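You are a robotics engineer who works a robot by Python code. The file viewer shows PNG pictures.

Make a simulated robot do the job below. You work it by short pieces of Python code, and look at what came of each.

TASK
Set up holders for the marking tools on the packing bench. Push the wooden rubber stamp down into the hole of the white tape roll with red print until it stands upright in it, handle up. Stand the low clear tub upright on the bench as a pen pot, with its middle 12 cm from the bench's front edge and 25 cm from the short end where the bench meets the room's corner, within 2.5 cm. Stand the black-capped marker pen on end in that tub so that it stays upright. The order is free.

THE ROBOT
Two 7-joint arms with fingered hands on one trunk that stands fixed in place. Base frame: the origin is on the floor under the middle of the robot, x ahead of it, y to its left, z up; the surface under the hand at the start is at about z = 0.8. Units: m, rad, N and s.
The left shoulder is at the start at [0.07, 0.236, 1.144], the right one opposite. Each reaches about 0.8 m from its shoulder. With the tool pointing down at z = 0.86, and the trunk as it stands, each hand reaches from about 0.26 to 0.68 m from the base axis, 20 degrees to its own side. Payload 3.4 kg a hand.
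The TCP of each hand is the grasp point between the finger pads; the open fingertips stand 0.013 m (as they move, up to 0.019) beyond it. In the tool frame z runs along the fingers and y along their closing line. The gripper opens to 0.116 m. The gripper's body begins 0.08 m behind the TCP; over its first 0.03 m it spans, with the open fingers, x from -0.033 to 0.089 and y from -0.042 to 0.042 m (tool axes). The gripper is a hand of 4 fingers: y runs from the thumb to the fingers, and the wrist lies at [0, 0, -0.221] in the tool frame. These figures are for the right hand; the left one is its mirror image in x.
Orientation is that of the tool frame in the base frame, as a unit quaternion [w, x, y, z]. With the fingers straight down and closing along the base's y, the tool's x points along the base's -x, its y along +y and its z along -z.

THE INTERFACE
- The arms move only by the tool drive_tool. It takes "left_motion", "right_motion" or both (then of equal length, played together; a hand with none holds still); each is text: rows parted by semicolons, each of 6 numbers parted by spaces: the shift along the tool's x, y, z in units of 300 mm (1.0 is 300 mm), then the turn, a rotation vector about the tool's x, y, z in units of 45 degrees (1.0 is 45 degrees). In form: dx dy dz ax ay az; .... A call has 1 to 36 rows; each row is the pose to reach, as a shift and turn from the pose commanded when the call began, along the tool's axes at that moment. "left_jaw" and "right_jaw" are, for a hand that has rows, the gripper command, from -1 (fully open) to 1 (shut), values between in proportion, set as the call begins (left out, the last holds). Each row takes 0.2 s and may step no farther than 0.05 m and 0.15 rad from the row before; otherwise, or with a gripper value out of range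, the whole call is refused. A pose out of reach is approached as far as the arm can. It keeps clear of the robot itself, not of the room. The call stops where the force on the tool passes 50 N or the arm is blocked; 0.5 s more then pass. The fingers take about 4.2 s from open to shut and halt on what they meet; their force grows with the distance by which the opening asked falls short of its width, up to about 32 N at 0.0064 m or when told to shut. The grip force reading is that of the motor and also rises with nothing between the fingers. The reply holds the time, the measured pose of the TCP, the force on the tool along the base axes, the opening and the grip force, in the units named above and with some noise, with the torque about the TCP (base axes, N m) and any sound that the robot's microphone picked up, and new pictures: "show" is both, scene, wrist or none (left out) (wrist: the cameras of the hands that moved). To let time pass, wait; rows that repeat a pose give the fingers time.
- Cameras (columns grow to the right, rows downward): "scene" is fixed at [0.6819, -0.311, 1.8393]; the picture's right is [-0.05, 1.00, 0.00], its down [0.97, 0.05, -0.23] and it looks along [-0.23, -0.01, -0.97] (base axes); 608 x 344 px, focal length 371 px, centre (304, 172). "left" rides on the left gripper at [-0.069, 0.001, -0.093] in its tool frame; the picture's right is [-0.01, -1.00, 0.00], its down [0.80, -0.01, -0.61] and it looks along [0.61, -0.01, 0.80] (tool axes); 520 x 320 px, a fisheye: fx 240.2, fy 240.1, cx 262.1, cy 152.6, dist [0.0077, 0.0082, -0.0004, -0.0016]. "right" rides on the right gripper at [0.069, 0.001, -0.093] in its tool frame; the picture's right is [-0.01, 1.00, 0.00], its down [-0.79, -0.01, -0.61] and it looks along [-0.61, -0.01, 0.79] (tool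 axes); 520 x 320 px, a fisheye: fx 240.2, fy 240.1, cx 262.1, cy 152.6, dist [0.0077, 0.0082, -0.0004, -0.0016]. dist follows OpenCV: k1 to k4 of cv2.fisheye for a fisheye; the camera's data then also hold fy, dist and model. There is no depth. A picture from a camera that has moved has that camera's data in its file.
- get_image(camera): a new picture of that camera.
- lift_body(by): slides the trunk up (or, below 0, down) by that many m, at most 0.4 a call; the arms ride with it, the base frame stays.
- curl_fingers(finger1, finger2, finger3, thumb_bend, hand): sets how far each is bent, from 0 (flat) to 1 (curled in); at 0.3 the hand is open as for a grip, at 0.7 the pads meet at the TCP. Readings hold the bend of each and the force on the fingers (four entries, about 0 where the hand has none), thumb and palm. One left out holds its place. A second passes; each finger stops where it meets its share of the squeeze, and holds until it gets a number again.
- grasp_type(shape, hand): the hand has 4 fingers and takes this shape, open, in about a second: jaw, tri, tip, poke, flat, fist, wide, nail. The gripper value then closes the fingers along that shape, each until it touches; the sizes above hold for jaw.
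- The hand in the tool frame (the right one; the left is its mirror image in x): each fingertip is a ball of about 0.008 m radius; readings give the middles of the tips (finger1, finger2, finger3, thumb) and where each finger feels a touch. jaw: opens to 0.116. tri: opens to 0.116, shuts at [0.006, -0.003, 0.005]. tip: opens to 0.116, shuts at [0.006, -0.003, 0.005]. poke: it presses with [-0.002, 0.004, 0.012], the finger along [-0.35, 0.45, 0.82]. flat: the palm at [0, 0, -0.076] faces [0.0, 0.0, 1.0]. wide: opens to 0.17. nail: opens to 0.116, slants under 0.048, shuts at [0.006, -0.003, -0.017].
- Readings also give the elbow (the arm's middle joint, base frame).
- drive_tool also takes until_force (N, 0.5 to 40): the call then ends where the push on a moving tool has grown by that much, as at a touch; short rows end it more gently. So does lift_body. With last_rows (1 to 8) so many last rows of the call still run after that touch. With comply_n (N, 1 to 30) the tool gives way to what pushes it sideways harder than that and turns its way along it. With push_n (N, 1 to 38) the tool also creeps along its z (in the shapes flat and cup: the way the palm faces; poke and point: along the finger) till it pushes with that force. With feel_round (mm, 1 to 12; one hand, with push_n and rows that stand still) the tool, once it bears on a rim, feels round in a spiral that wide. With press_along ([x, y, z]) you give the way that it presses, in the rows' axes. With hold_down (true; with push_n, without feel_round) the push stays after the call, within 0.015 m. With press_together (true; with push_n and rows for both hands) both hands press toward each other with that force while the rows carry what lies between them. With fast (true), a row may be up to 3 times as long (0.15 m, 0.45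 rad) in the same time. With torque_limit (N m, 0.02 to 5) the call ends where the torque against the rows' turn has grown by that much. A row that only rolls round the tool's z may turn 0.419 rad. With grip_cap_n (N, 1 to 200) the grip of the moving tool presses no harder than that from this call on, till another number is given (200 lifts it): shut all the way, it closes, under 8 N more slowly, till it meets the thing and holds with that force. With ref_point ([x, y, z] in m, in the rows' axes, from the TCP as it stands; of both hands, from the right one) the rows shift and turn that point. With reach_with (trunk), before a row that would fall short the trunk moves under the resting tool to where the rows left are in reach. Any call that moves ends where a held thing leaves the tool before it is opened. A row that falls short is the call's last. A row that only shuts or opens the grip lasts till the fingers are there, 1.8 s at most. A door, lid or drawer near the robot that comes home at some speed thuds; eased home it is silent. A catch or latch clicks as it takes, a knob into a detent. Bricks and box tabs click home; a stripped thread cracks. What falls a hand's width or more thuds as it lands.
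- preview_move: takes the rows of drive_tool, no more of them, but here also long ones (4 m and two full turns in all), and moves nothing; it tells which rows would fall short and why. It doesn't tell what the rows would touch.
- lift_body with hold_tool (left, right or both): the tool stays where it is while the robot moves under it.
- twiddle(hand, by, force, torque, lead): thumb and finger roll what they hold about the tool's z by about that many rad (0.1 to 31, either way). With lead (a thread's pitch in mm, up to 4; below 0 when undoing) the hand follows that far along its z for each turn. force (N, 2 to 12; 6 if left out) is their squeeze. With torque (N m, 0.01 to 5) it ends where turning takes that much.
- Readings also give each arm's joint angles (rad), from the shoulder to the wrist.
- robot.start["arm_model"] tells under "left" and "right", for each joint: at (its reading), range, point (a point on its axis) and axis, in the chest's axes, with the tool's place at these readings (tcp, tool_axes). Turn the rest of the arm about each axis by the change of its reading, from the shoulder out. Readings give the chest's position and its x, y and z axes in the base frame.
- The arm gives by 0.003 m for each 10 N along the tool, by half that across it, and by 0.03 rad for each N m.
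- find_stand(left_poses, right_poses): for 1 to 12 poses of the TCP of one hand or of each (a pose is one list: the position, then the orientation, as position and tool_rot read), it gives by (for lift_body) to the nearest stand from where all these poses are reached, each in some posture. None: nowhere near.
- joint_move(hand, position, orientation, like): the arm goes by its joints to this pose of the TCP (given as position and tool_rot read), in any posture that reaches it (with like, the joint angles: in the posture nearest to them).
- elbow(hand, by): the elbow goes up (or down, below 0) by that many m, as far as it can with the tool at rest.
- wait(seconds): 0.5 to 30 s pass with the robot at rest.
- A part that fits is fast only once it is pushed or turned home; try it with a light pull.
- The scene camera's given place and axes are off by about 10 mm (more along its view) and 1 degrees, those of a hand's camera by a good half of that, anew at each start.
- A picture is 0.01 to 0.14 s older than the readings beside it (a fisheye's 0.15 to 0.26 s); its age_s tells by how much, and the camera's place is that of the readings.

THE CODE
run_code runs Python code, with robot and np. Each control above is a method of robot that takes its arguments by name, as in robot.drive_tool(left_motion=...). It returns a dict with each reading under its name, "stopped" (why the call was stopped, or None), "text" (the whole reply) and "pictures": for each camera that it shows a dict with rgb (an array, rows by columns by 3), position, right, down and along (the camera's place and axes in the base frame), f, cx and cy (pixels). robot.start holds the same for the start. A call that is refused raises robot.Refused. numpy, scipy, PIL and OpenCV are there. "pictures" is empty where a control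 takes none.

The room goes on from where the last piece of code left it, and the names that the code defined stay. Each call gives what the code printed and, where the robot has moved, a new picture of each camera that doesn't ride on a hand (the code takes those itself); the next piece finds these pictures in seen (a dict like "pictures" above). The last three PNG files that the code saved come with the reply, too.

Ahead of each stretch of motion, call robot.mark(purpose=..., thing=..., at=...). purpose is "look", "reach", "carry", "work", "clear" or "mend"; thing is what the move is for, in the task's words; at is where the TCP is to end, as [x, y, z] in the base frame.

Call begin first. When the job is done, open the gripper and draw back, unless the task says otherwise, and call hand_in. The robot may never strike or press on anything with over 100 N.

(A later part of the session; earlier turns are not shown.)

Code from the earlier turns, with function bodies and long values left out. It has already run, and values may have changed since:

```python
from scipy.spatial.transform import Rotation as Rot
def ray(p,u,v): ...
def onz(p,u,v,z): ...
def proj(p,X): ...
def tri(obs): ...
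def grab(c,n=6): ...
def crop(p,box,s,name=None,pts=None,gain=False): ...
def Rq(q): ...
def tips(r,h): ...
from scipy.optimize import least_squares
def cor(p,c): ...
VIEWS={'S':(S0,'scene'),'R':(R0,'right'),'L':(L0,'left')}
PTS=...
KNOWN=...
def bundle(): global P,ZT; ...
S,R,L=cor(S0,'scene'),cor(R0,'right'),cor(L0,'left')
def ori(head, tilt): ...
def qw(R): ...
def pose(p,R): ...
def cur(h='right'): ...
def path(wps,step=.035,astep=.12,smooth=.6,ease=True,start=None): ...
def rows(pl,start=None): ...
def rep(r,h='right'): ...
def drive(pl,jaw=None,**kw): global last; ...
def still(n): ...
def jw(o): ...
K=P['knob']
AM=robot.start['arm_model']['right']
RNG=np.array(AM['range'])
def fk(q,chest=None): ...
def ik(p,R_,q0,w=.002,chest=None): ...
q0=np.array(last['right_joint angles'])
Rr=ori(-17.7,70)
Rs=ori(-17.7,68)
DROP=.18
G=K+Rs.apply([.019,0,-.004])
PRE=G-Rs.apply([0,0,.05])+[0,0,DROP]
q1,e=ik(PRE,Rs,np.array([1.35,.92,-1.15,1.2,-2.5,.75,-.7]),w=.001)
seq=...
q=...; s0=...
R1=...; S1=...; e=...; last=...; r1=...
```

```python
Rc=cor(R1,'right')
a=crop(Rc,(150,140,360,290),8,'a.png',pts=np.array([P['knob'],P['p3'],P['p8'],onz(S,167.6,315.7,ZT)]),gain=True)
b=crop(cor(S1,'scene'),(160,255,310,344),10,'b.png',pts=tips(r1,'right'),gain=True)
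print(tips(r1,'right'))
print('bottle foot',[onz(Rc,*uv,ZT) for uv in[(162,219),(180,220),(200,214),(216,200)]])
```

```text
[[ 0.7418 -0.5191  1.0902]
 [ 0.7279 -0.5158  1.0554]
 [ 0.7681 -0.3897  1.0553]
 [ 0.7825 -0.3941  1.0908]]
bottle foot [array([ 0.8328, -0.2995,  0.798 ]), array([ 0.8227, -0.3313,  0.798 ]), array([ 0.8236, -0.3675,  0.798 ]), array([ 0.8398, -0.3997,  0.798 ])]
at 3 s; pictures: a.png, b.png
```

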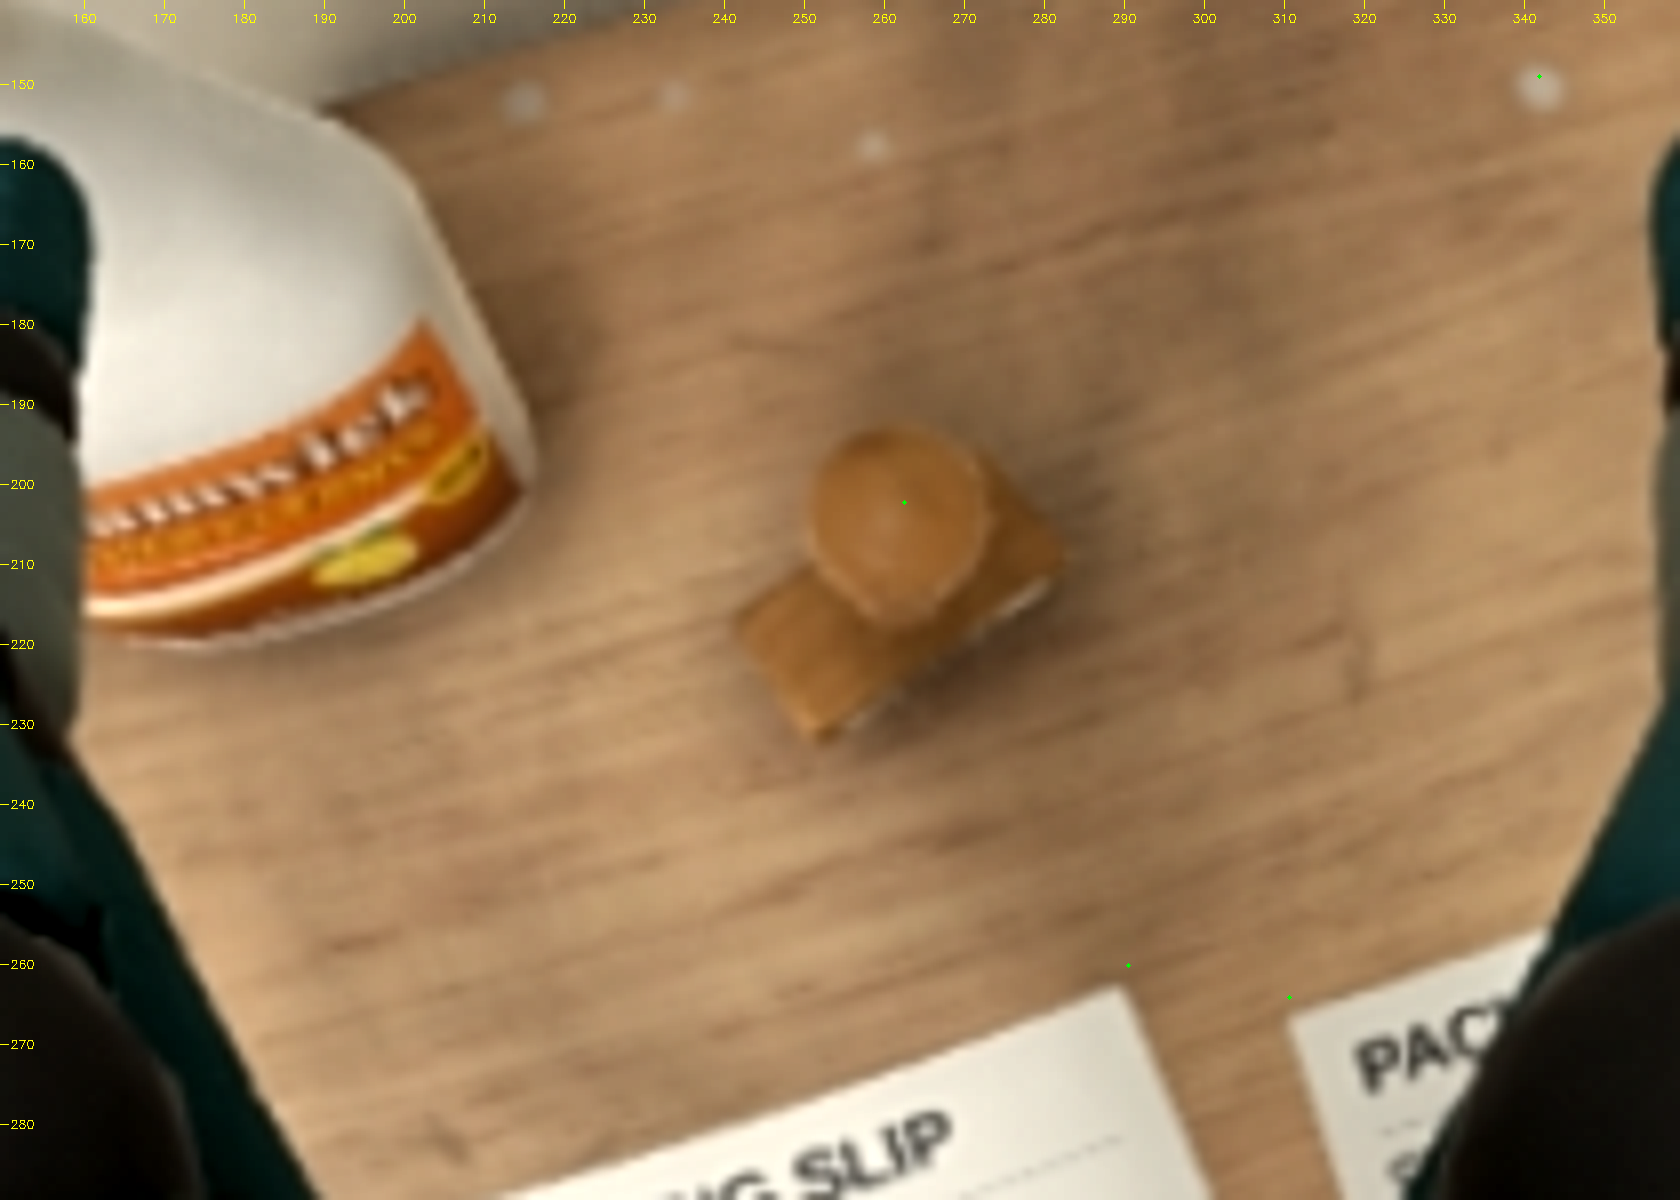

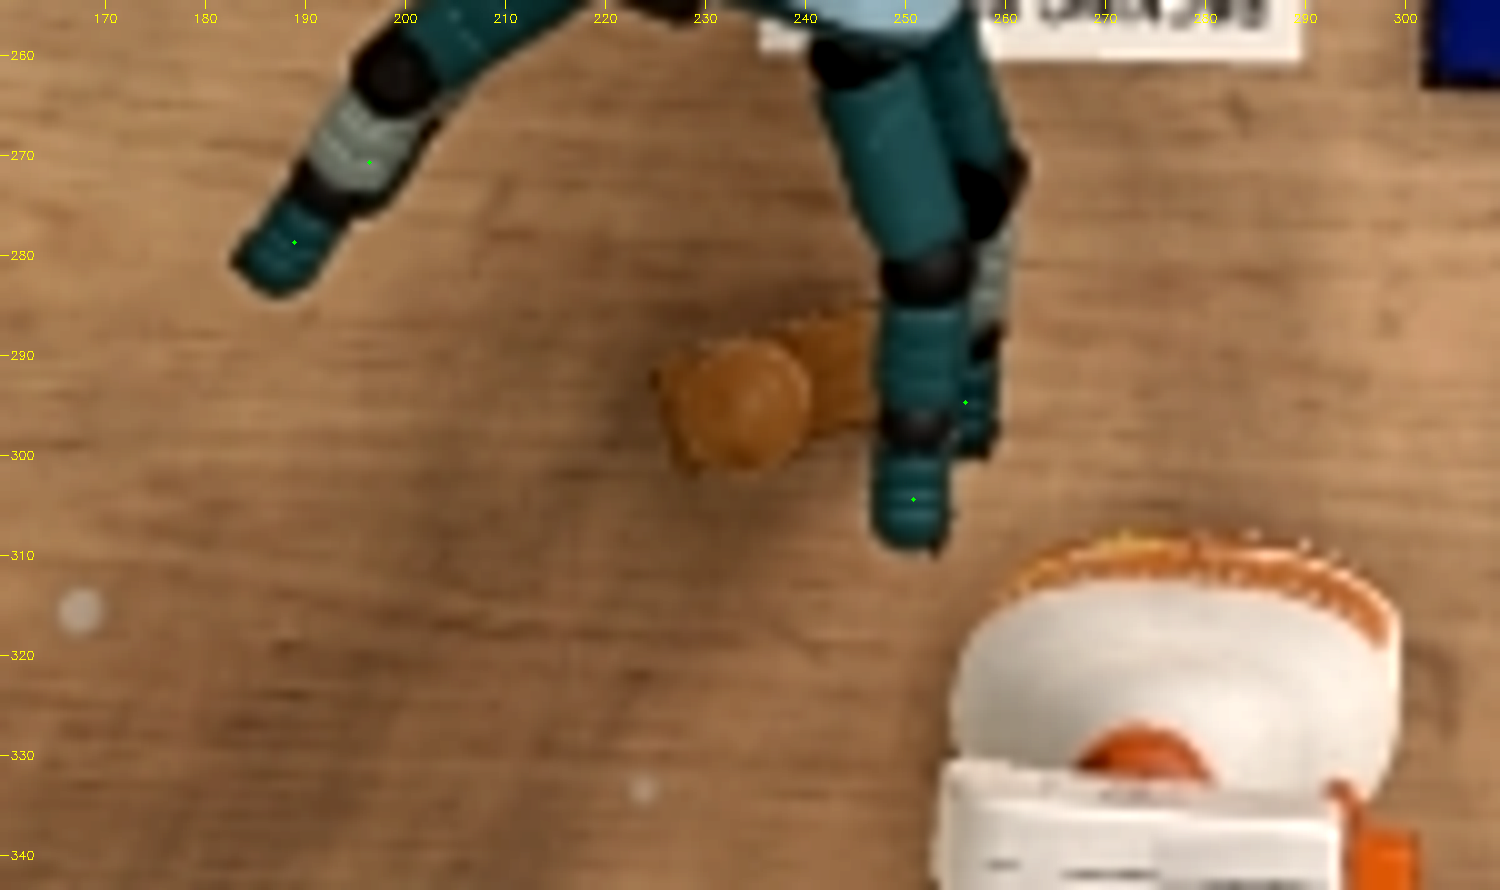

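```python
VIEWS['R1']=(R1,'right')
PTS['p8'][1]['R1']=(289.8,262.5); PTS['p3'][1]['R1']=(310.2,266.7); PTS['knob'][1]['R1']=(261.6,204)
PTS['sp6']=(0,dict(S=(167.5,315.6),R1=(341.9,150.5))); PTS['sp7']=(0,dict(S=(223.8,333.5),R1=(258.5,157.7)))
T1=tips(r1,'right'); KNOWN+=[('S',T1[0],(187.6,280),1),('S',T1[3],(250.6,305.7),1)]
bundle()
last=robot.lift_body(by=-DROP); rep(last)
R2=grab('right'); L2=grab('left'); r2=last
crop(cor(R2,'right'),(160,90,360,260),7,'a.png',pts=np.array([P['knob'],P['sp7'],P['sp6']]),gain=True)
crop(cor(L2,'left'),(0,0,520,320),3,'b.png')
```

```text
rms 0.40796534933585377 ZT 0.799274675444786 0.0018259872514757296
{'scene': array([ 0.011 ,  0.0019, -0.0021, -0.0071,  0.0026, -0.0078]), 'left': array([ 0.0035, -0.0017,  0.0014, -0.0065, -0.0049, -0.007 ]), 'right': array([ 0.0008,  0.0017, -0.003 , -0.0036,  0.004 ,  0.0079])}
corner [ 0.2914 -0.8494  0.7993] [0.0012 0.0027 0.0019]
sp1 [ 0.362  -0.7291  0.7993] [0.001  0.002  0.0019]
sp2 [ 0.3263 -0.4985  0.7993] [0.0009 0.0012 0.0018]
sp3 [ 0.4825 -0.5328  0.7993] [0.0009 0.0011 0.0018]
sp4 [ 0.3864 -0.0429  0.7993] [0.0012 0.0013 0.0018]
sp5 [ 0.4667 -0.3072  0.7993] [0.001  0.0009 0.0018]
p1 [ 0.5718 -0.6507  0.7998] [0.0011 0.0014 0.0018]
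p2 [ 0.5823 -0.5017  0.7998] [0.0009 0.001  0.0018]
p3 [ 0.6873 -0.5087  0.7998] [0.001  0.0008 0.0018]
p4 [ 0.678  -0.657   0.7998] [0.0014 0.0014 0.0019]
p5 [ 0.5992 -0.4858  0.7997] [0.001  0.0009 0.0018]
p6 [ 0.5933 -0.3377  0.7998] [0.001  0.0008 0.0018]
p7 [ 0.6988 -0.3331  0.7997] [0.0013 0.0009 0.0019]
p8 [ 0.7046 -0.4818  0.7998] [0.001  0.0007 0.0019]
capend [ 0.36   -0.4054  0.8107] [0.0014 0.0014 0.0062]
capw [ 0.3599 -0.361   0.8146] [0.0013 0.0013 0.0034]
plugw [ 0.3592 -0.2782  0.8144] [0.0013 0.0014 0.0031]
rim [ 0.4017 -0.4895  0.8623] [0.0011 0.0015 0.003 ]
hole [ 0.4532 -0.0926  0.8457] [0.0013 0.0014 0.0028]
knob [ 0.7908 -0.4658  0.8586] [0.0019 0.001  0.0037]
sp6 [ 0.8584 -0.6475  0.7993] [0.0017 0.0012 0.0018]
sp7 [ 0.8943 -0.4937  0.7993] [0.0017 0.0008 0.0018]
t 6.3 stopped None
   position [0.7516, -0.455, 0.897]
   tool_rot [0.086, 0.819, -0.128, 0.553]
   force [-1.2, 0.8, -1.0]
   ft_torque [0.01, -0.01, 0.0]
   opening 0.1161
   grasp_force 0.1
   finger forces [0.0, 0.0, 0.1, 0.0, 0.0, 0.0]
   joint angles [1.347, 0.916, -1.147, 1.216, -2.564, 0.784, -0.733]
   elbow [0.2543, -0.4361, 0.9355]
   chest [0.0031, -0.0017, 0.9638]
at 6 s; pictures: scene, a.png, b.png
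```

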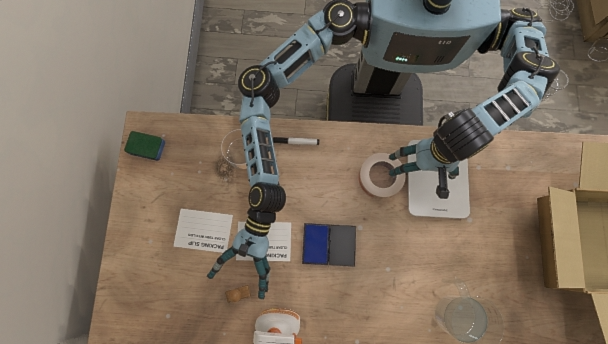

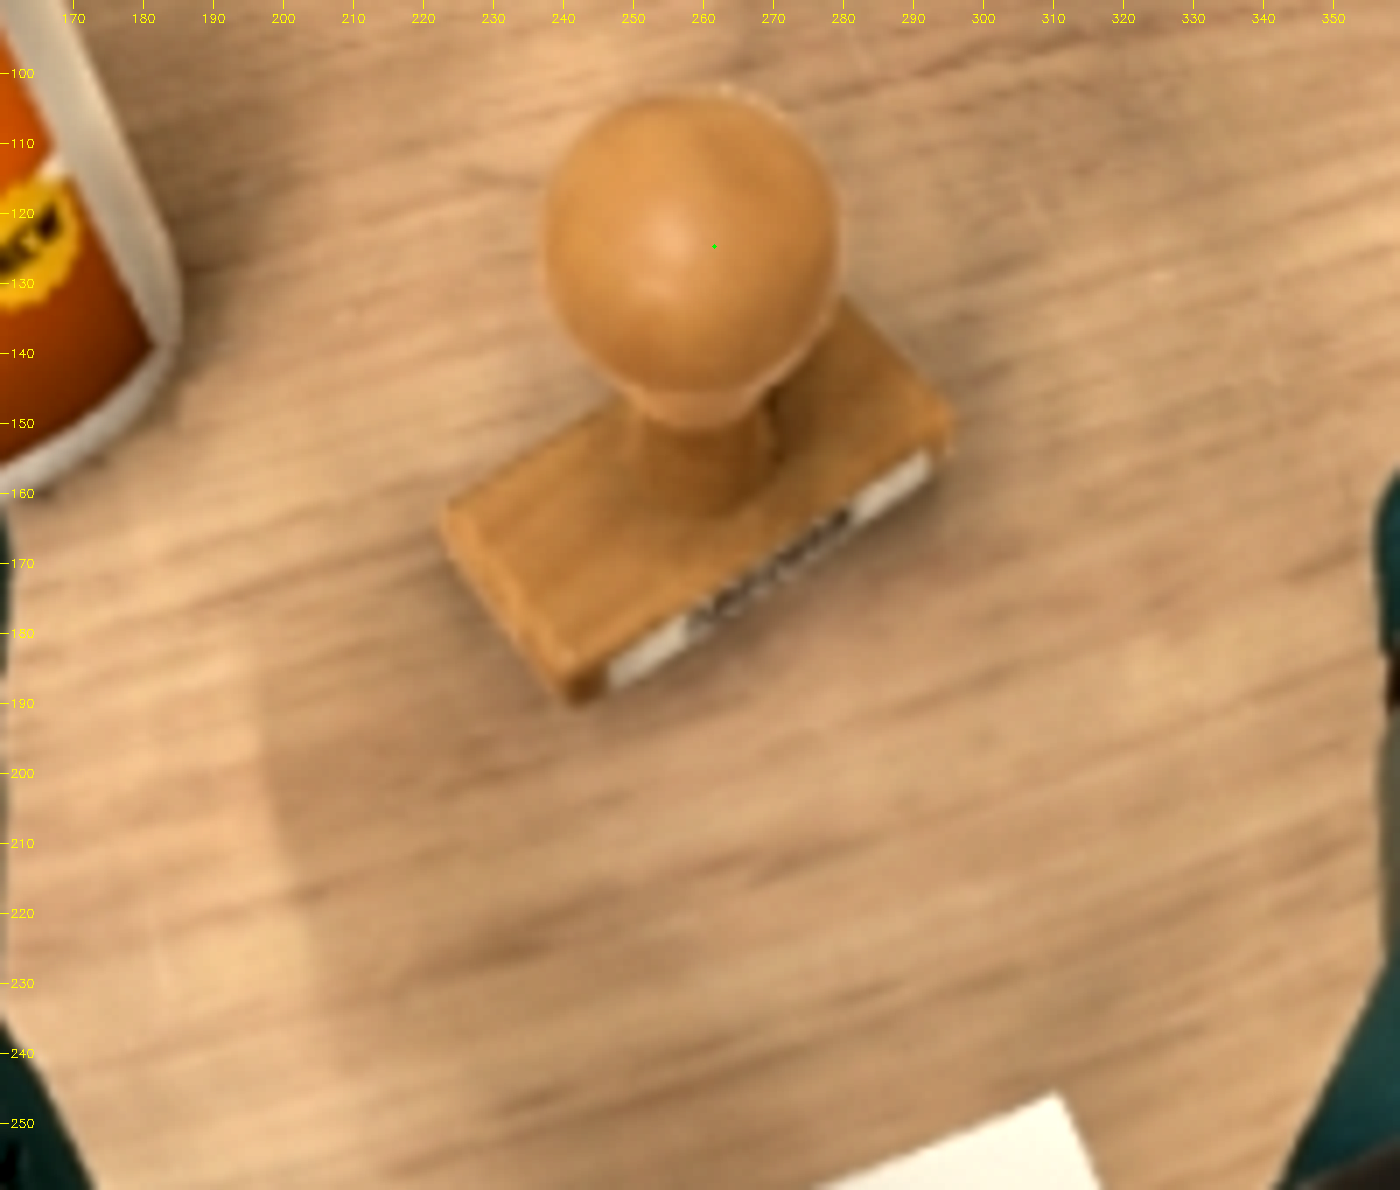

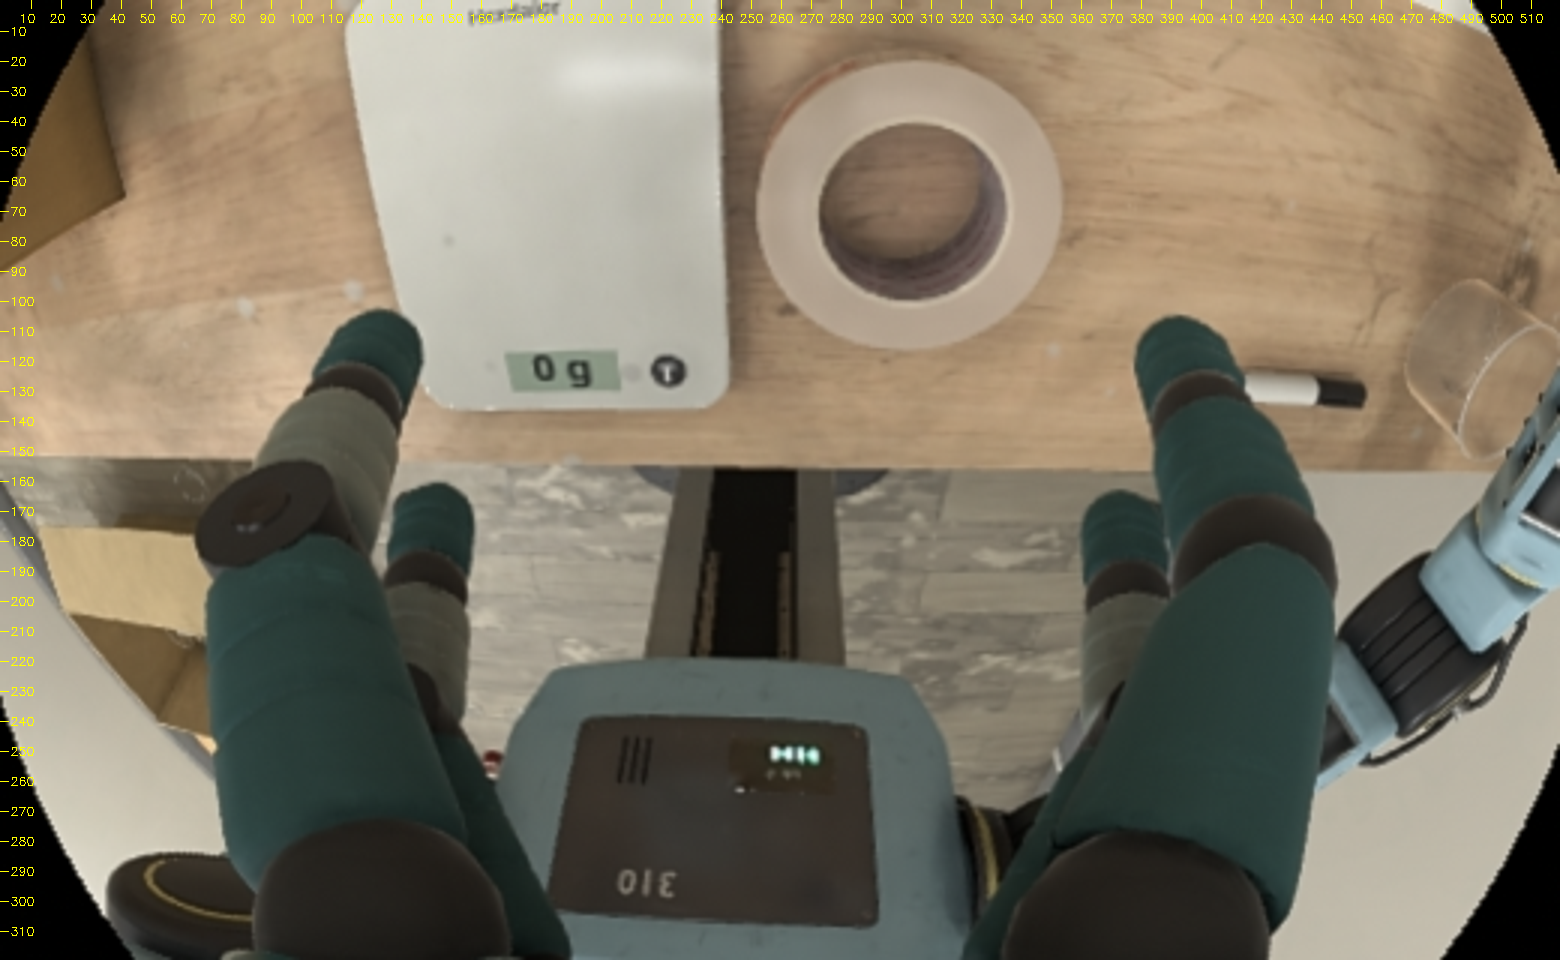

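```python
print([robot.get_image(camera='right')['pictures']['right']['position'] for i in range(3)])
VIEWS['R2']=(R2,'right'); VIEWS['L2']=(L2,'left')
PTS['p8'][1]['R2']=(310.7,245.5); PTS['knob'][1]['R2']=(258,123.2)
PTS['hole'][1]['L2']=(303.8,70); PTS['sp4'][1]['L2']=(262,103); PTS['sp5'][1]['L2']=(430.3,68)
bundle()
Rc=cor(R2,'right'); K=P['knob']
print('knob dia',np.linalg.norm(onz(Rc,236.7,123,K[2])-onz(Rc,279.4,123,K[2])),np.linalg.norm(onz(cor(R1,'right'),250.3,204,K[2])-onz(cor(R1,'right'),273,204,K[2])))
for z in [.015,.02]:
    C=np.array([onz(Rc,*uv,ZT+z) for uv in[(221.7,162.5),(240.5,186),(296,148.5),(279.5,131.5)]]); print(C,(C[0]+C[2])/2,np.linalg.norm(C[0]-C[2]))
print(onz(Rc,258,123.2,K[2]))
G=onz(Rc,258,123.2,K[2])+Rs.apply([.019,0,-.005])+[0,0,-.001]
print(G,robot.preview_move(right_motion=rows(path([(G,Rs)],step=.006)))['text'])
```

```text
[array([ 0.6938, -0.4344,  0.995 ]), array([ 0.6938, -0.4344,  0.995 ]), array([ 0.6938, -0.4344,  0.995 ])]
rms 0.5388478600401442 ZT 0.8000747800546613 0.0013578524154298024
{'scene': array([ 0.0113,  0.0026, -0.0021, -0.0063,  0.0026, -0.0066]), 'left': array([ 0.0033, -0.002 ,  0.0015, -0.0062, -0.0051, -0.0051]), 'right': array([ 0.0031,  0.0015, -0.0034, -0.0044, -0.0003,  0.0082])}
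corner [ 0.2904 -0.8489  0.8001] [0.0012 0.0024 0.0014]
sp1 [ 0.3612 -0.7286  0.8001] [0.001  0.0018 0.0014]
sp2 [ 0.326  -0.4977  0.8001] [0.0009 0.0011 0.0014]
sp3 [ 0.4821 -0.5324  0.8001] [0.0008 0.0011 0.0014]
sp4 [ 0.3867 -0.0433  0.8001] [0.001  0.001  0.0014]
sp5 [ 0.4667 -0.3069  0.8001] [0.0007 0.0008 0.0014]
p1 [ 0.5713 -0.6505  0.8006] [0.001  0.0013 0.0014]
p2 [ 0.5819 -0.5014  0.8006] [0.0009 0.0009 0.0014]
p3 [ 0.6868 -0.5091  0.8006] [0.0009 0.0007 0.0014]
p4 [ 0.6775 -0.657   0.8006] [0.0013 0.0013 0.0014]
p5 [ 0.5988 -0.4856  0.8005] [0.0009 0.0009 0.0014]
p6 [ 0.5932 -0.3377  0.8006] [0.0009 0.0008 0.0014]
p7 [ 0.6985 -0.3333  0.8005] [0.0011 0.0009 0.0014]
p8 [ 0.7046 -0.4808  0.8005] [0.0008 0.0007 0.0014]
capend [ 0.3599 -0.4046  0.812 ] [0.0014 0.0014 0.0061]
capw [ 0.3599 -0.3604  0.8155] [0.0013 0.0013 0.0033]
plugw [ 0.3594 -0.2777  0.8153] [0.0013 0.0013 0.003 ]
rim [ 0.4015 -0.4887  0.8631] [0.0011 0.0015 0.0029]
hole [ 0.4539 -0.0927  0.8458] [0.0011 0.001  0.0023]
knob [ 0.7902 -0.4651  0.8613] [0.0017 0.0008 0.0025]
sp6 [ 0.8576 -0.6474  0.8001] [0.0015 0.001  0.0014]
sp7 [ 0.8936 -0.4939  0.8001] [0.0014 0.0007 0.0014]
knob dia 0.03051835102174689 0.031209349260872158
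[[ 0.7944 -0.4314  0.8151]
 [ 0.7681 -0.441   0.8151]
 [ 0.7869 -0.4978  0.8151]
 [ 0.809  -0.4904  0.8151]] [ 0.7906 -0.4646  0.8151] 0.06683337110360159
[[ 0.7916 -0.4316  0.8201]
 [ 0.7659 -0.4409  0.8201]
 [ 0.7842 -0.4961  0.8201]
 [ 0.8057 -0.4889  0.8201]] [ 0.7879 -0.4638  0.8201] 0.0649981789806732
[ 0.7905 -0.4648  0.8613]
[ 0.7929 -0.4655  0.8798] every row is in reach
right fingertips at the last pose, as now bent (base frame): [[0.784, -0.531, 0.895], [0.771, -0.527, 0.859], [0.811, -0.401, 0.859], [0.824, -0.405, 0.895]]
at 6 s; pictures: scene
```

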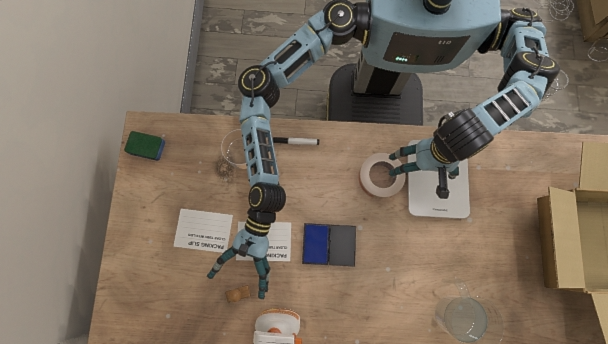

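```python
drive(path([(G,Rs)],step=.0055),jaw=jw(.046))
R3=grab('right'); r3=last
crop(cor(R3,'right'),(160,70,360,260),6,'a.png',pts=np.vstack([P['knob'],tips(last,'right')]),gain=True)
print(last['right_fingertips'],proj(cor(R3,'right'),tips(last,'right')))
```

```text
t 8.9 stopped None
   position [0.792, -0.4635, 0.8789]
   tool_rot [0.086, 0.819, -0.128, 0.553]
   force [0.5, 0.0, 0.4]
   ft_torque [0.04, -0.02, -0.01]
   opening 0.0453
   grasp_force 0.1
   finger forces [0.0, 0.0, 0.0, 0.0, 0.0, 0.0]
   joint angles [1.388, 0.73, -1.162, 0.862, -2.51, 0.635, -0.867]
   elbow [0.2887, -0.4003, 0.936]
   chest [0.0034, -0.0016, 0.9638]
  + right joints allow a turn about the tool's z of [4.189, -2.618]
[[0.0183, 0.0304, 0.0051], [-0.0194, 0.0316, 0.0049], [-0.0187, -0.0313, 0.005], [0.0193, -0.0314, 0.0057]] [[320.6526 109.9518]
 [314.4107 170.1212]
 [202.896  170.5451]
 [190.594  109.9291]]
at 9 s; pictures: scene, a.png
```

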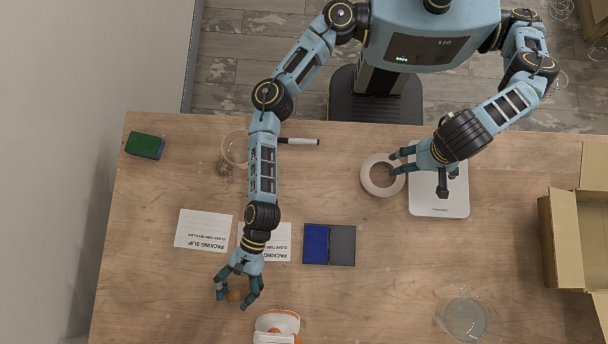

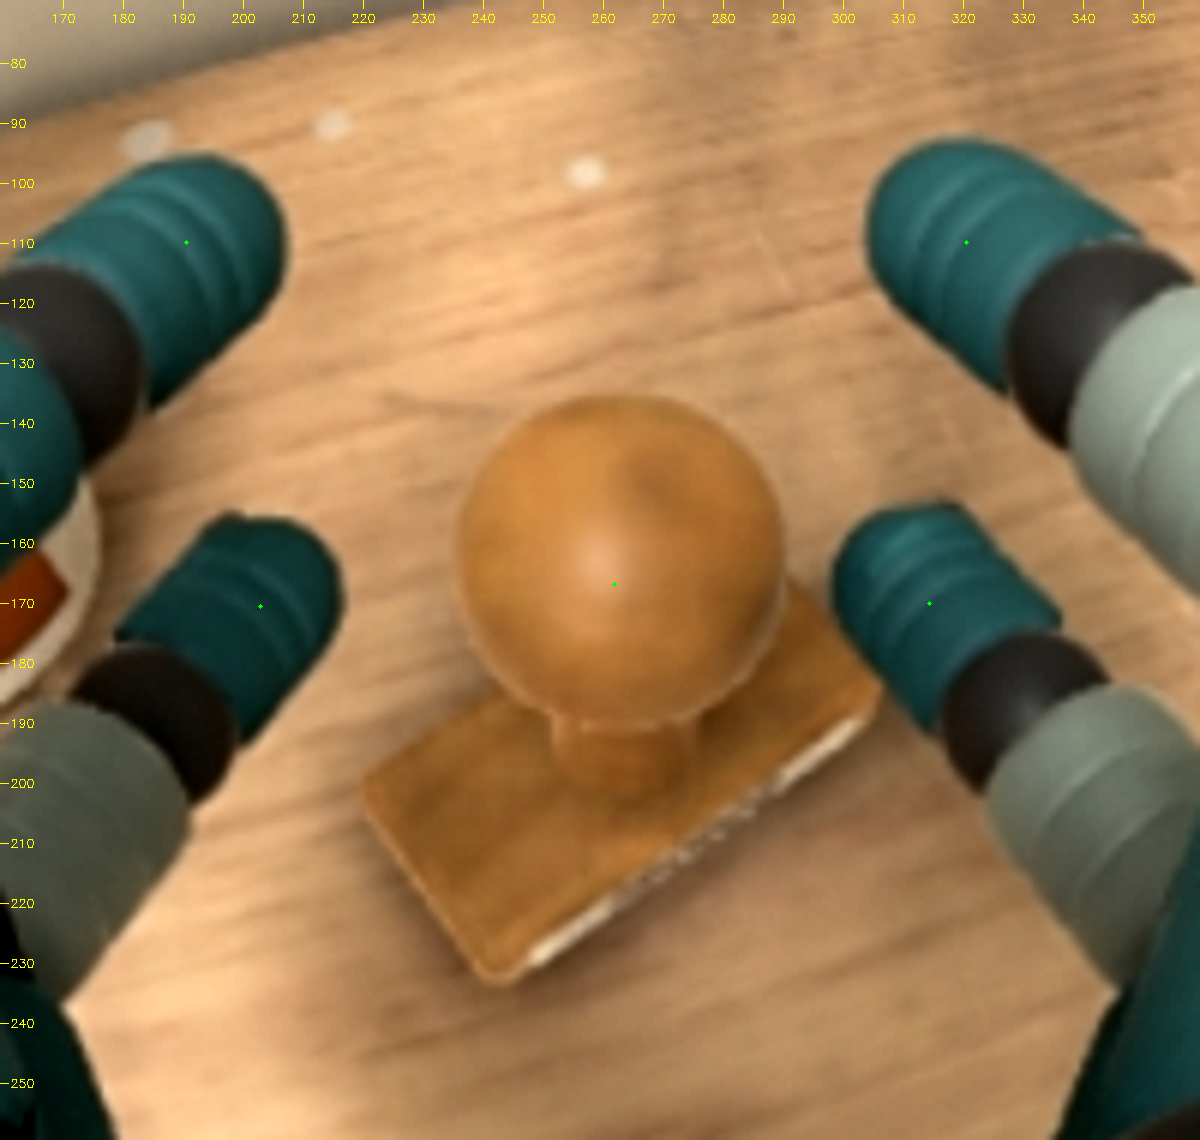

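```python
p,Rn=cur(); fw=np.array([np.cos(np.radians(-17.7)),np.sin(np.radians(-17.7)),0])
d=fw*.0048+Rn.apply([0,.0028,0])
drive([(p+d*.7,Rn)]+[(p+d,Rn)]*6,jaw=jw(.022),grip_cap_n=10)
print(last['text'])
R4=grab('right'); r4=last
crop(cor(R4,'right'),(160,70,360,260),6,'a.png',pts=tips(last,'right'),gain=True)
```

```text
t 11.0 stopped None
   position [0.7962, -0.469, 0.8801]
   tool_rot [0.086, 0.819, -0.128, 0.553]
   force [-0.2, 0.1, 0.1]
   ft_torque [-0.01, 0.01, 0.01]
   opening 0.0205
   grasp_force 0.1
   finger forces [0.1, 2.8, 2.9, 0.1, 0.0, 0.1]
   joint angles [1.401, 0.703, -1.164, 0.801, -2.485, 0.611, -0.908]
   elbow [0.2934, -0.3942, 0.9377]
   chest [0.0034, -0.0016, 0.9638]
  + left_mean force [-0.28, -0.01, 0.34]
  + right_mean force [-0.04, 0.24, -0.21]
  + right_touch [None, [-0.0194, 0.0159, 0.0056], [-0.0183, -0.015, 0.0048], None]
  + right joints allow a turn about the tool's z of [4.189, -2.443]
time_s: 11.0
left_position: [0.4726, -0.043, 1.0304]
left_tool_rot: [-0.001, -0.001, 1.0, 0.001]
left_force: [-0.3, -0.6, 0.8]
left_mean force: [-0.28, -0.01, 0.34]
left_ft_torque: [-0.01, 0.02, -0.03]
left_opening: 0.1159
left_grasp_force: 0.1
left_shape: jaw
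left_bend: [0.3, 0.3, 0.3, 0.3]
left_finger forces: [0.1, 0.0, 0.0, 0.1, 0.0, 0.0]
left_fingertips: [[-0.0192, 0.066, 0.0047], [0.0191, 0.0663, 0.0051], [0.0197, -0.066, 0.0051], [-0.0187, -0.0663, 0.0048]]
left_joint angles: [2.169, -0.176, -1.492, 0.641, -1.166, 2.009, -0.639]
left_elbow: [0.2876, 0.1609, 1.1137]
right_position: [0.7962, -0.469, 0.8801]
right_tool_rot: [0.086, 0.819, -0.128, 0.553]
right_force: [-0.2, 0.1, 0.1]
right_mean force: [-0.04, 0.24, -0.21]
right_ft_torque: [-0.01, 0.01, 0.01]
right_opening: 0.0205
right_grasp_force: 0.1
right_shape: jaw
right_bend: [0.63, 0.6, 0.6, 0.63]
right_finger forces: [0.1, 2.8, 2.9, 0.1, 0.0, 0.1]
right_fingertips: [[0.0187, 0.0194, 0.0047], [-0.019, 0.022, 0.0054], [-0.0189, -0.0221, 0.0061], [0.0191, -0.0193, 0.005]]
right_touch: [-, [-0.0194, 0.0159, 0.0056], [-0.0183, -0.015, 0.0048], -]
right_joint angles: [1.401, 0.703, -1.164, 0.801, -2.485, 0.611, -0.908]
right_elbow: [0.2934, -0.3942, 0.9377]
right joints allow a turn about the tool's z of: [4.189, -2.443]
trunk travel left (down, up): [-0.471, 0.469]
chest position: [0.0034, -0.0016, 0.9638]
chest axes: [[1.0, 0.0, -0.0034], [0.0, 1.0, 0.0016], [0.0034, -0.0016, 1.0]]
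at 11 s; pictures: scene, a.png
```

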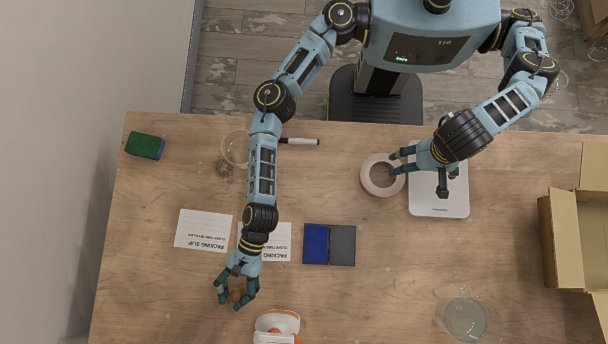

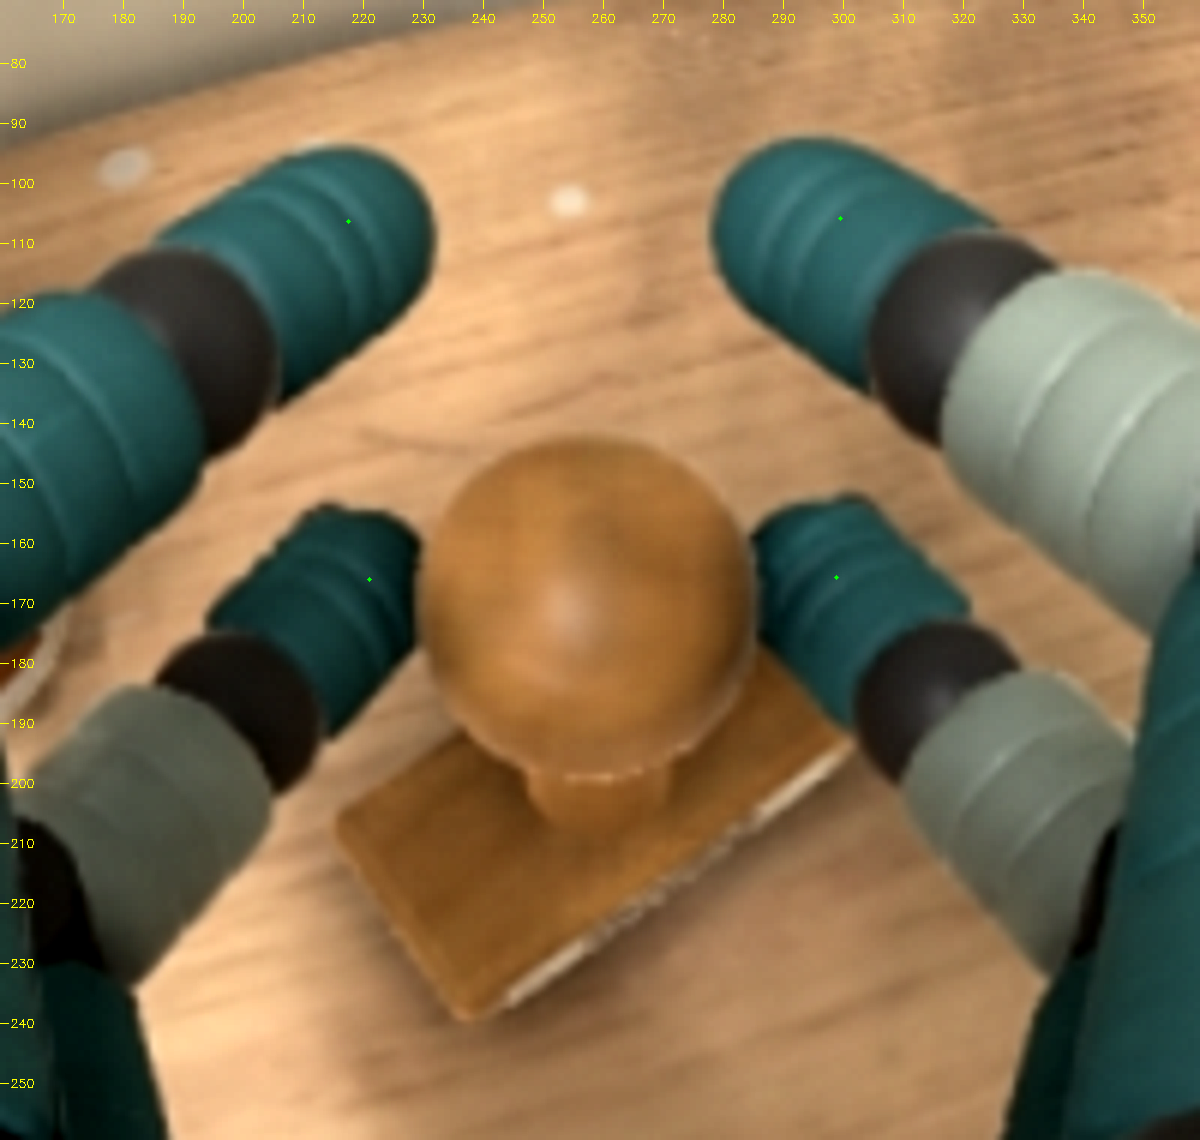

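```python
KT=np.array([-.018,0,.004])   # knob in tool frame
Rh=ori(35,68); H=P['hole'].copy()
robot.mark(purpose='carry',thing='wooden rubber stamp',at=[float(v) for v in np.r_[H[:2],.861]-Rh.apply(KT)])
last=robot.lift_body(by=DROP); rep(last)
R5=grab('right'); r5=last
crop(cor(R5,'right'),(160,70,360,260),6,'a.png',pts=tips(last,'right'),gain=True)
for hd in [15,25,35,45]:
    Rh=ori(hd,68); A=np.r_[H[:2],.861+.065]-Rh.apply(KT)
    pl=path([(A+[.04,-.05,.015],ori(hd-4,68)),(A,Rh),(A-[0,0,.065],Rh)],step=.03)
    q=np.array(last['right_joint angles'])
    for p_,R_ in pl: q,e=ik(p_,R_,q,w=.003)
    print(hd,len(pl),q,fk(q)[2][3],robot.preview_move(right_motion=rows(pl))['text'][:250])
```

```text
t 13.9 stopped None
   position [0.7974, -0.4686, 1.0587]
   tool_rot [0.086, 0.819, -0.128, 0.553]
   force [1.0, 0.0, -0.7]
   ft_torque [-0.03, 0.02, 0.02]
   opening 0.0215
   grasp_force 0.0
   finger forces [0.1, 8.8, 8.9, 0.1, 0.1, 0.1]
   joint angles [1.403, 0.709, -1.178, 0.806, -2.482, 0.609, -0.899]
   elbow [0.2943, -0.3912, 1.121]
   chest [0.0037, -0.0029, 1.1446]
  + right_touch [None, [-0.0194, 0.0164, 0.005], [-0.0194, -0.0153, 0.0044], None]
15 22 [ 2.0385  0.0699 -2.5656  2.3449 -2.8623  1.4497  1.0201] [ 0.3266 -0.2404  1.2464] right hand would fall short: row 12, 13, 14, 15, 16, 17, 18, 19, 20, 21, 22 (row 12: joint 5 at its end (1 is at the shoulder); short by 0.03 m and 0.035 rad; another posture of the arm reaches the last pose; with reach_with the robot looks for a pla
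25 22 [-0.4995 -0.35   -0.1252  2.3503 -2.7751  0.88   -2.3554] [-0.0267 -0.1397  0.9067] right hand would fall short: row 17, 18, 19, 20 (row 17: joint 5 at its end (1 is at the shoulder); short by 0.01 m and 0.017 rad; another posture of the arm reaches the last pose; with reach_with the robot looks for a place from which the rows are i
35 22 [-0.1643  0.732  -0.4478  2.3172 -2.8623  0.5876 -1.2718] [ 0.0617 -0.4105  0.9315] every row is in reach
right fingertips at the last pose, as now bent (base frame): [[0.475, -0.101, 0.896], [0.465, -0.11, 0.86], [0.441, -0.076, 0.86], [0.453, -0.07, 0.896]]
45 22 [ 0.275   1.1156 -0.8731  2.2517 -2.8623  0.331  -0.9252] [ 0.1267 -0.4729  1.0149] every row is in reach
right fingertips at the last pose, as now bent (base frame): [[0.476, -0.097, 0.896], [0.467, -0.108, 0.86], [0.438, -0.078, 0.86], [0.449, -0.07, 0.896]]
at 14 s; pictures: scene, a.png
```

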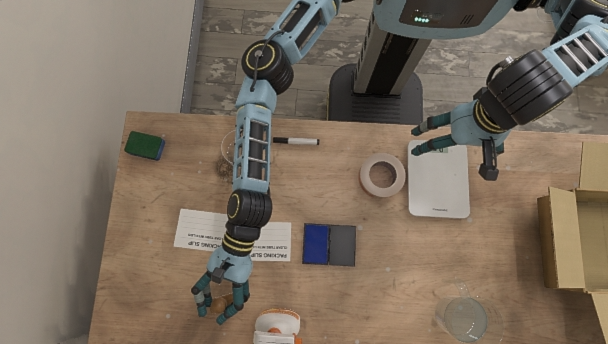

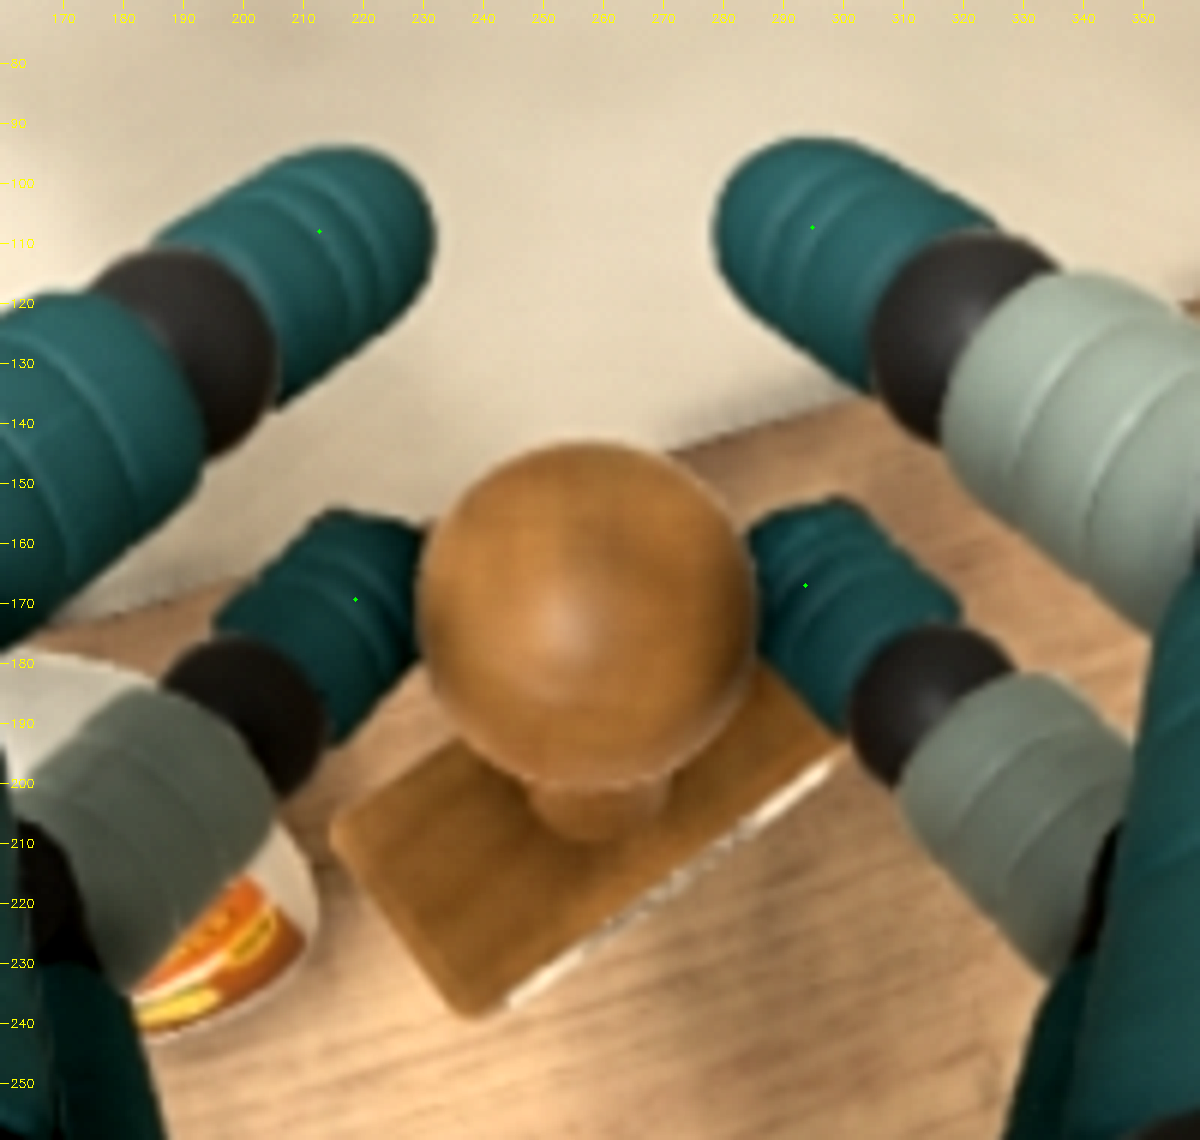

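```python
for hd in [45,55,62,70,80]:
    Rh=ori(hd,68); A=np.r_[H[:2],.861+.065]-Rh.apply(KT)
    pl=path([(A+[.04,-.05,.015],ori(hd-8,68)),(A,Rh),(A-[0,0,.065],Rh)],step=.03)
    q=np.array(last['right_joint angles']); qs=[]
    for p_,R_ in pl: q,e=ik(p_,R_,q,w=.003); qs.append(q)
    qs=np.array(qs)
    pl+=[(A-Rh.apply([0,0,.03]),Rh),(np.array([.402,-.489,.92]),ori(0,0)),(np.array([.41,-.6,.85]),ori(-45,0))]
    print(hd,len(pl),q,qs[:,4].min(),qs[:,5].min(),fk(q)[2][3],robot.preview_move(right_motion=rows(pl))['text'][:250])
```

```text
45 25 [ 0.275   1.1156 -0.8731  2.2517 -2.8623  0.331  -0.9252] -2.8623399999928023 0.33100745801429915 [ 0.1267 -0.4729  1.0149] right hand would fall short: row 24 (row 24: joint 4 at its end (1 is at the shoulder); short by 0.344 m and 1.292 rad; another posture of the arm reaches the last pose; with reach_with the robot looks for a place from which the rows are in reach)
ri
55 25 [ 0.7934  1.2217 -1.3762  2.1587 -2.4129  0.0932 -1.247 ] -2.4714469519147735 0.09321911618056423 [ 0.1605 -0.4843  1.0643] every row is in reach
right fingertips at the last pose, as now bent (base frame): [[0.409, -0.628, 0.846], [0.381, -0.602, 0.846], [0.41, -0.573, 0.846], [0.436, -0.601, 0.846]]
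62 25 [ 0.7328  1.2012 -1.2661  2.0799 -1.0941  0.2012 -2.6037] -2.4656648896246227 0.20096123828912957 [ 0.1606 -0.4821  1.0579] every row is in reach
right fingertips at the last pose, as now bent (base frame): [[0.409, -0.628, 0.846], [0.381, -0.602, 0.846], [0.41, -0.573, 0.846], [0.436, -0.601, 0.846]]
70 25 [ 0.6818  1.1533 -1.1543  1.9784 -0.8872  0.4175 -2.86  ] -2.460358631421861 0.28301665201606085 [ 0.165  -0.4763  1.0471] every row is in reach
right fingertips at the last pose, as now bent (base frame): [[0.409, -0.628, 0.846], [0.381, -0.602, 0.846], [0.41, -0.573, 0.846], [0.436, -0.601, 0.846]]
80 25 [ 0.6778  1.0695 -1.074   1.8372 -0.8372  0.6834 -2.9751] -2.45365406788995 0.3478226020437392 [ 0.1779 -0.4646  1.0335] every row is in reach
right fingertips at the last pose, as now bent (base frame): [[0.409, -0.628, 0.846], [0.381, -0.602, 0.846], [0.41, -0.573, 0.846], [0.436, -0.601, 0.846]]
at 14 s; pictures: scene
```

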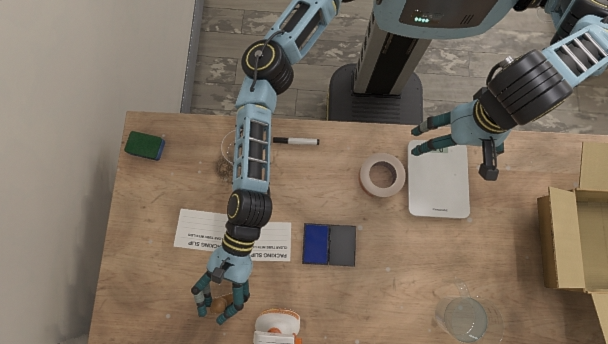

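```python
KT=np.array([-.0185,0,.003])
Rh=ori(68,68); A=np.r_[H[:2],.861+.060]-Rh.apply(KT)
robot.mark(purpose='carry',thing='wooden rubber stamp',at=[float(v) for v in A])
pl=path([(A+[.04,-.05,.025],ori(60,68)),(A,Rh,.022)],step=.033)
print(robot.preview_move(right_motion=rows(pl))['text'][:100])
drive(pl)
R6=grab('right'); L6=grab('left'); r6=last
def circ(c,r,n=36): a=np.linspace(0,2*np.pi,n,endpoint=False); return np.array(c)+r*np.c_[np.cos(a),np.sin(a),0*a]
crop(cor(R6,'right'),(160,110,360,290),7,'a.png',pts=circ(H,.038),gain=True)
crop(cor(L6,'left'),(230,0,360,100),9,'b.png',pts=circ(H,.038),gain=True)
```

```text
every row is in reach
right fingertips at the last pose, as now bent (base frame): [[0.476, -0.086, 
t 18.4 stopped None
   position [0.4537, -0.0876, 0.9391]
   tool_rot [-0.313, 0.687, 0.463, 0.464]
   force [-0.2, 0.4, 0.2]
   ft_torque [-0.03, -0.02, -0.01]
   opening 0.0215
   grasp_force 0.1
   finger forces [0.0, 15.4, 15.4, 0.0, 0.0, 0.0]
   joint angles [0.911, 1.262, -1.264, 2.14, -1.004, 0.365, -2.566]
   elbow [0.1612, -0.4863, 1.0841]
   chest [0.0026, -0.0013, 1.1428]
  + right_touch [None, [-0.0204, 0.0159, 0.0054], [-0.0202, -0.0147, 0.0063], None]
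  + right joints allow a turn about the tool's z of [6.283, -0.524]
at 18 s; pictures: scene, a.png, b.png
```

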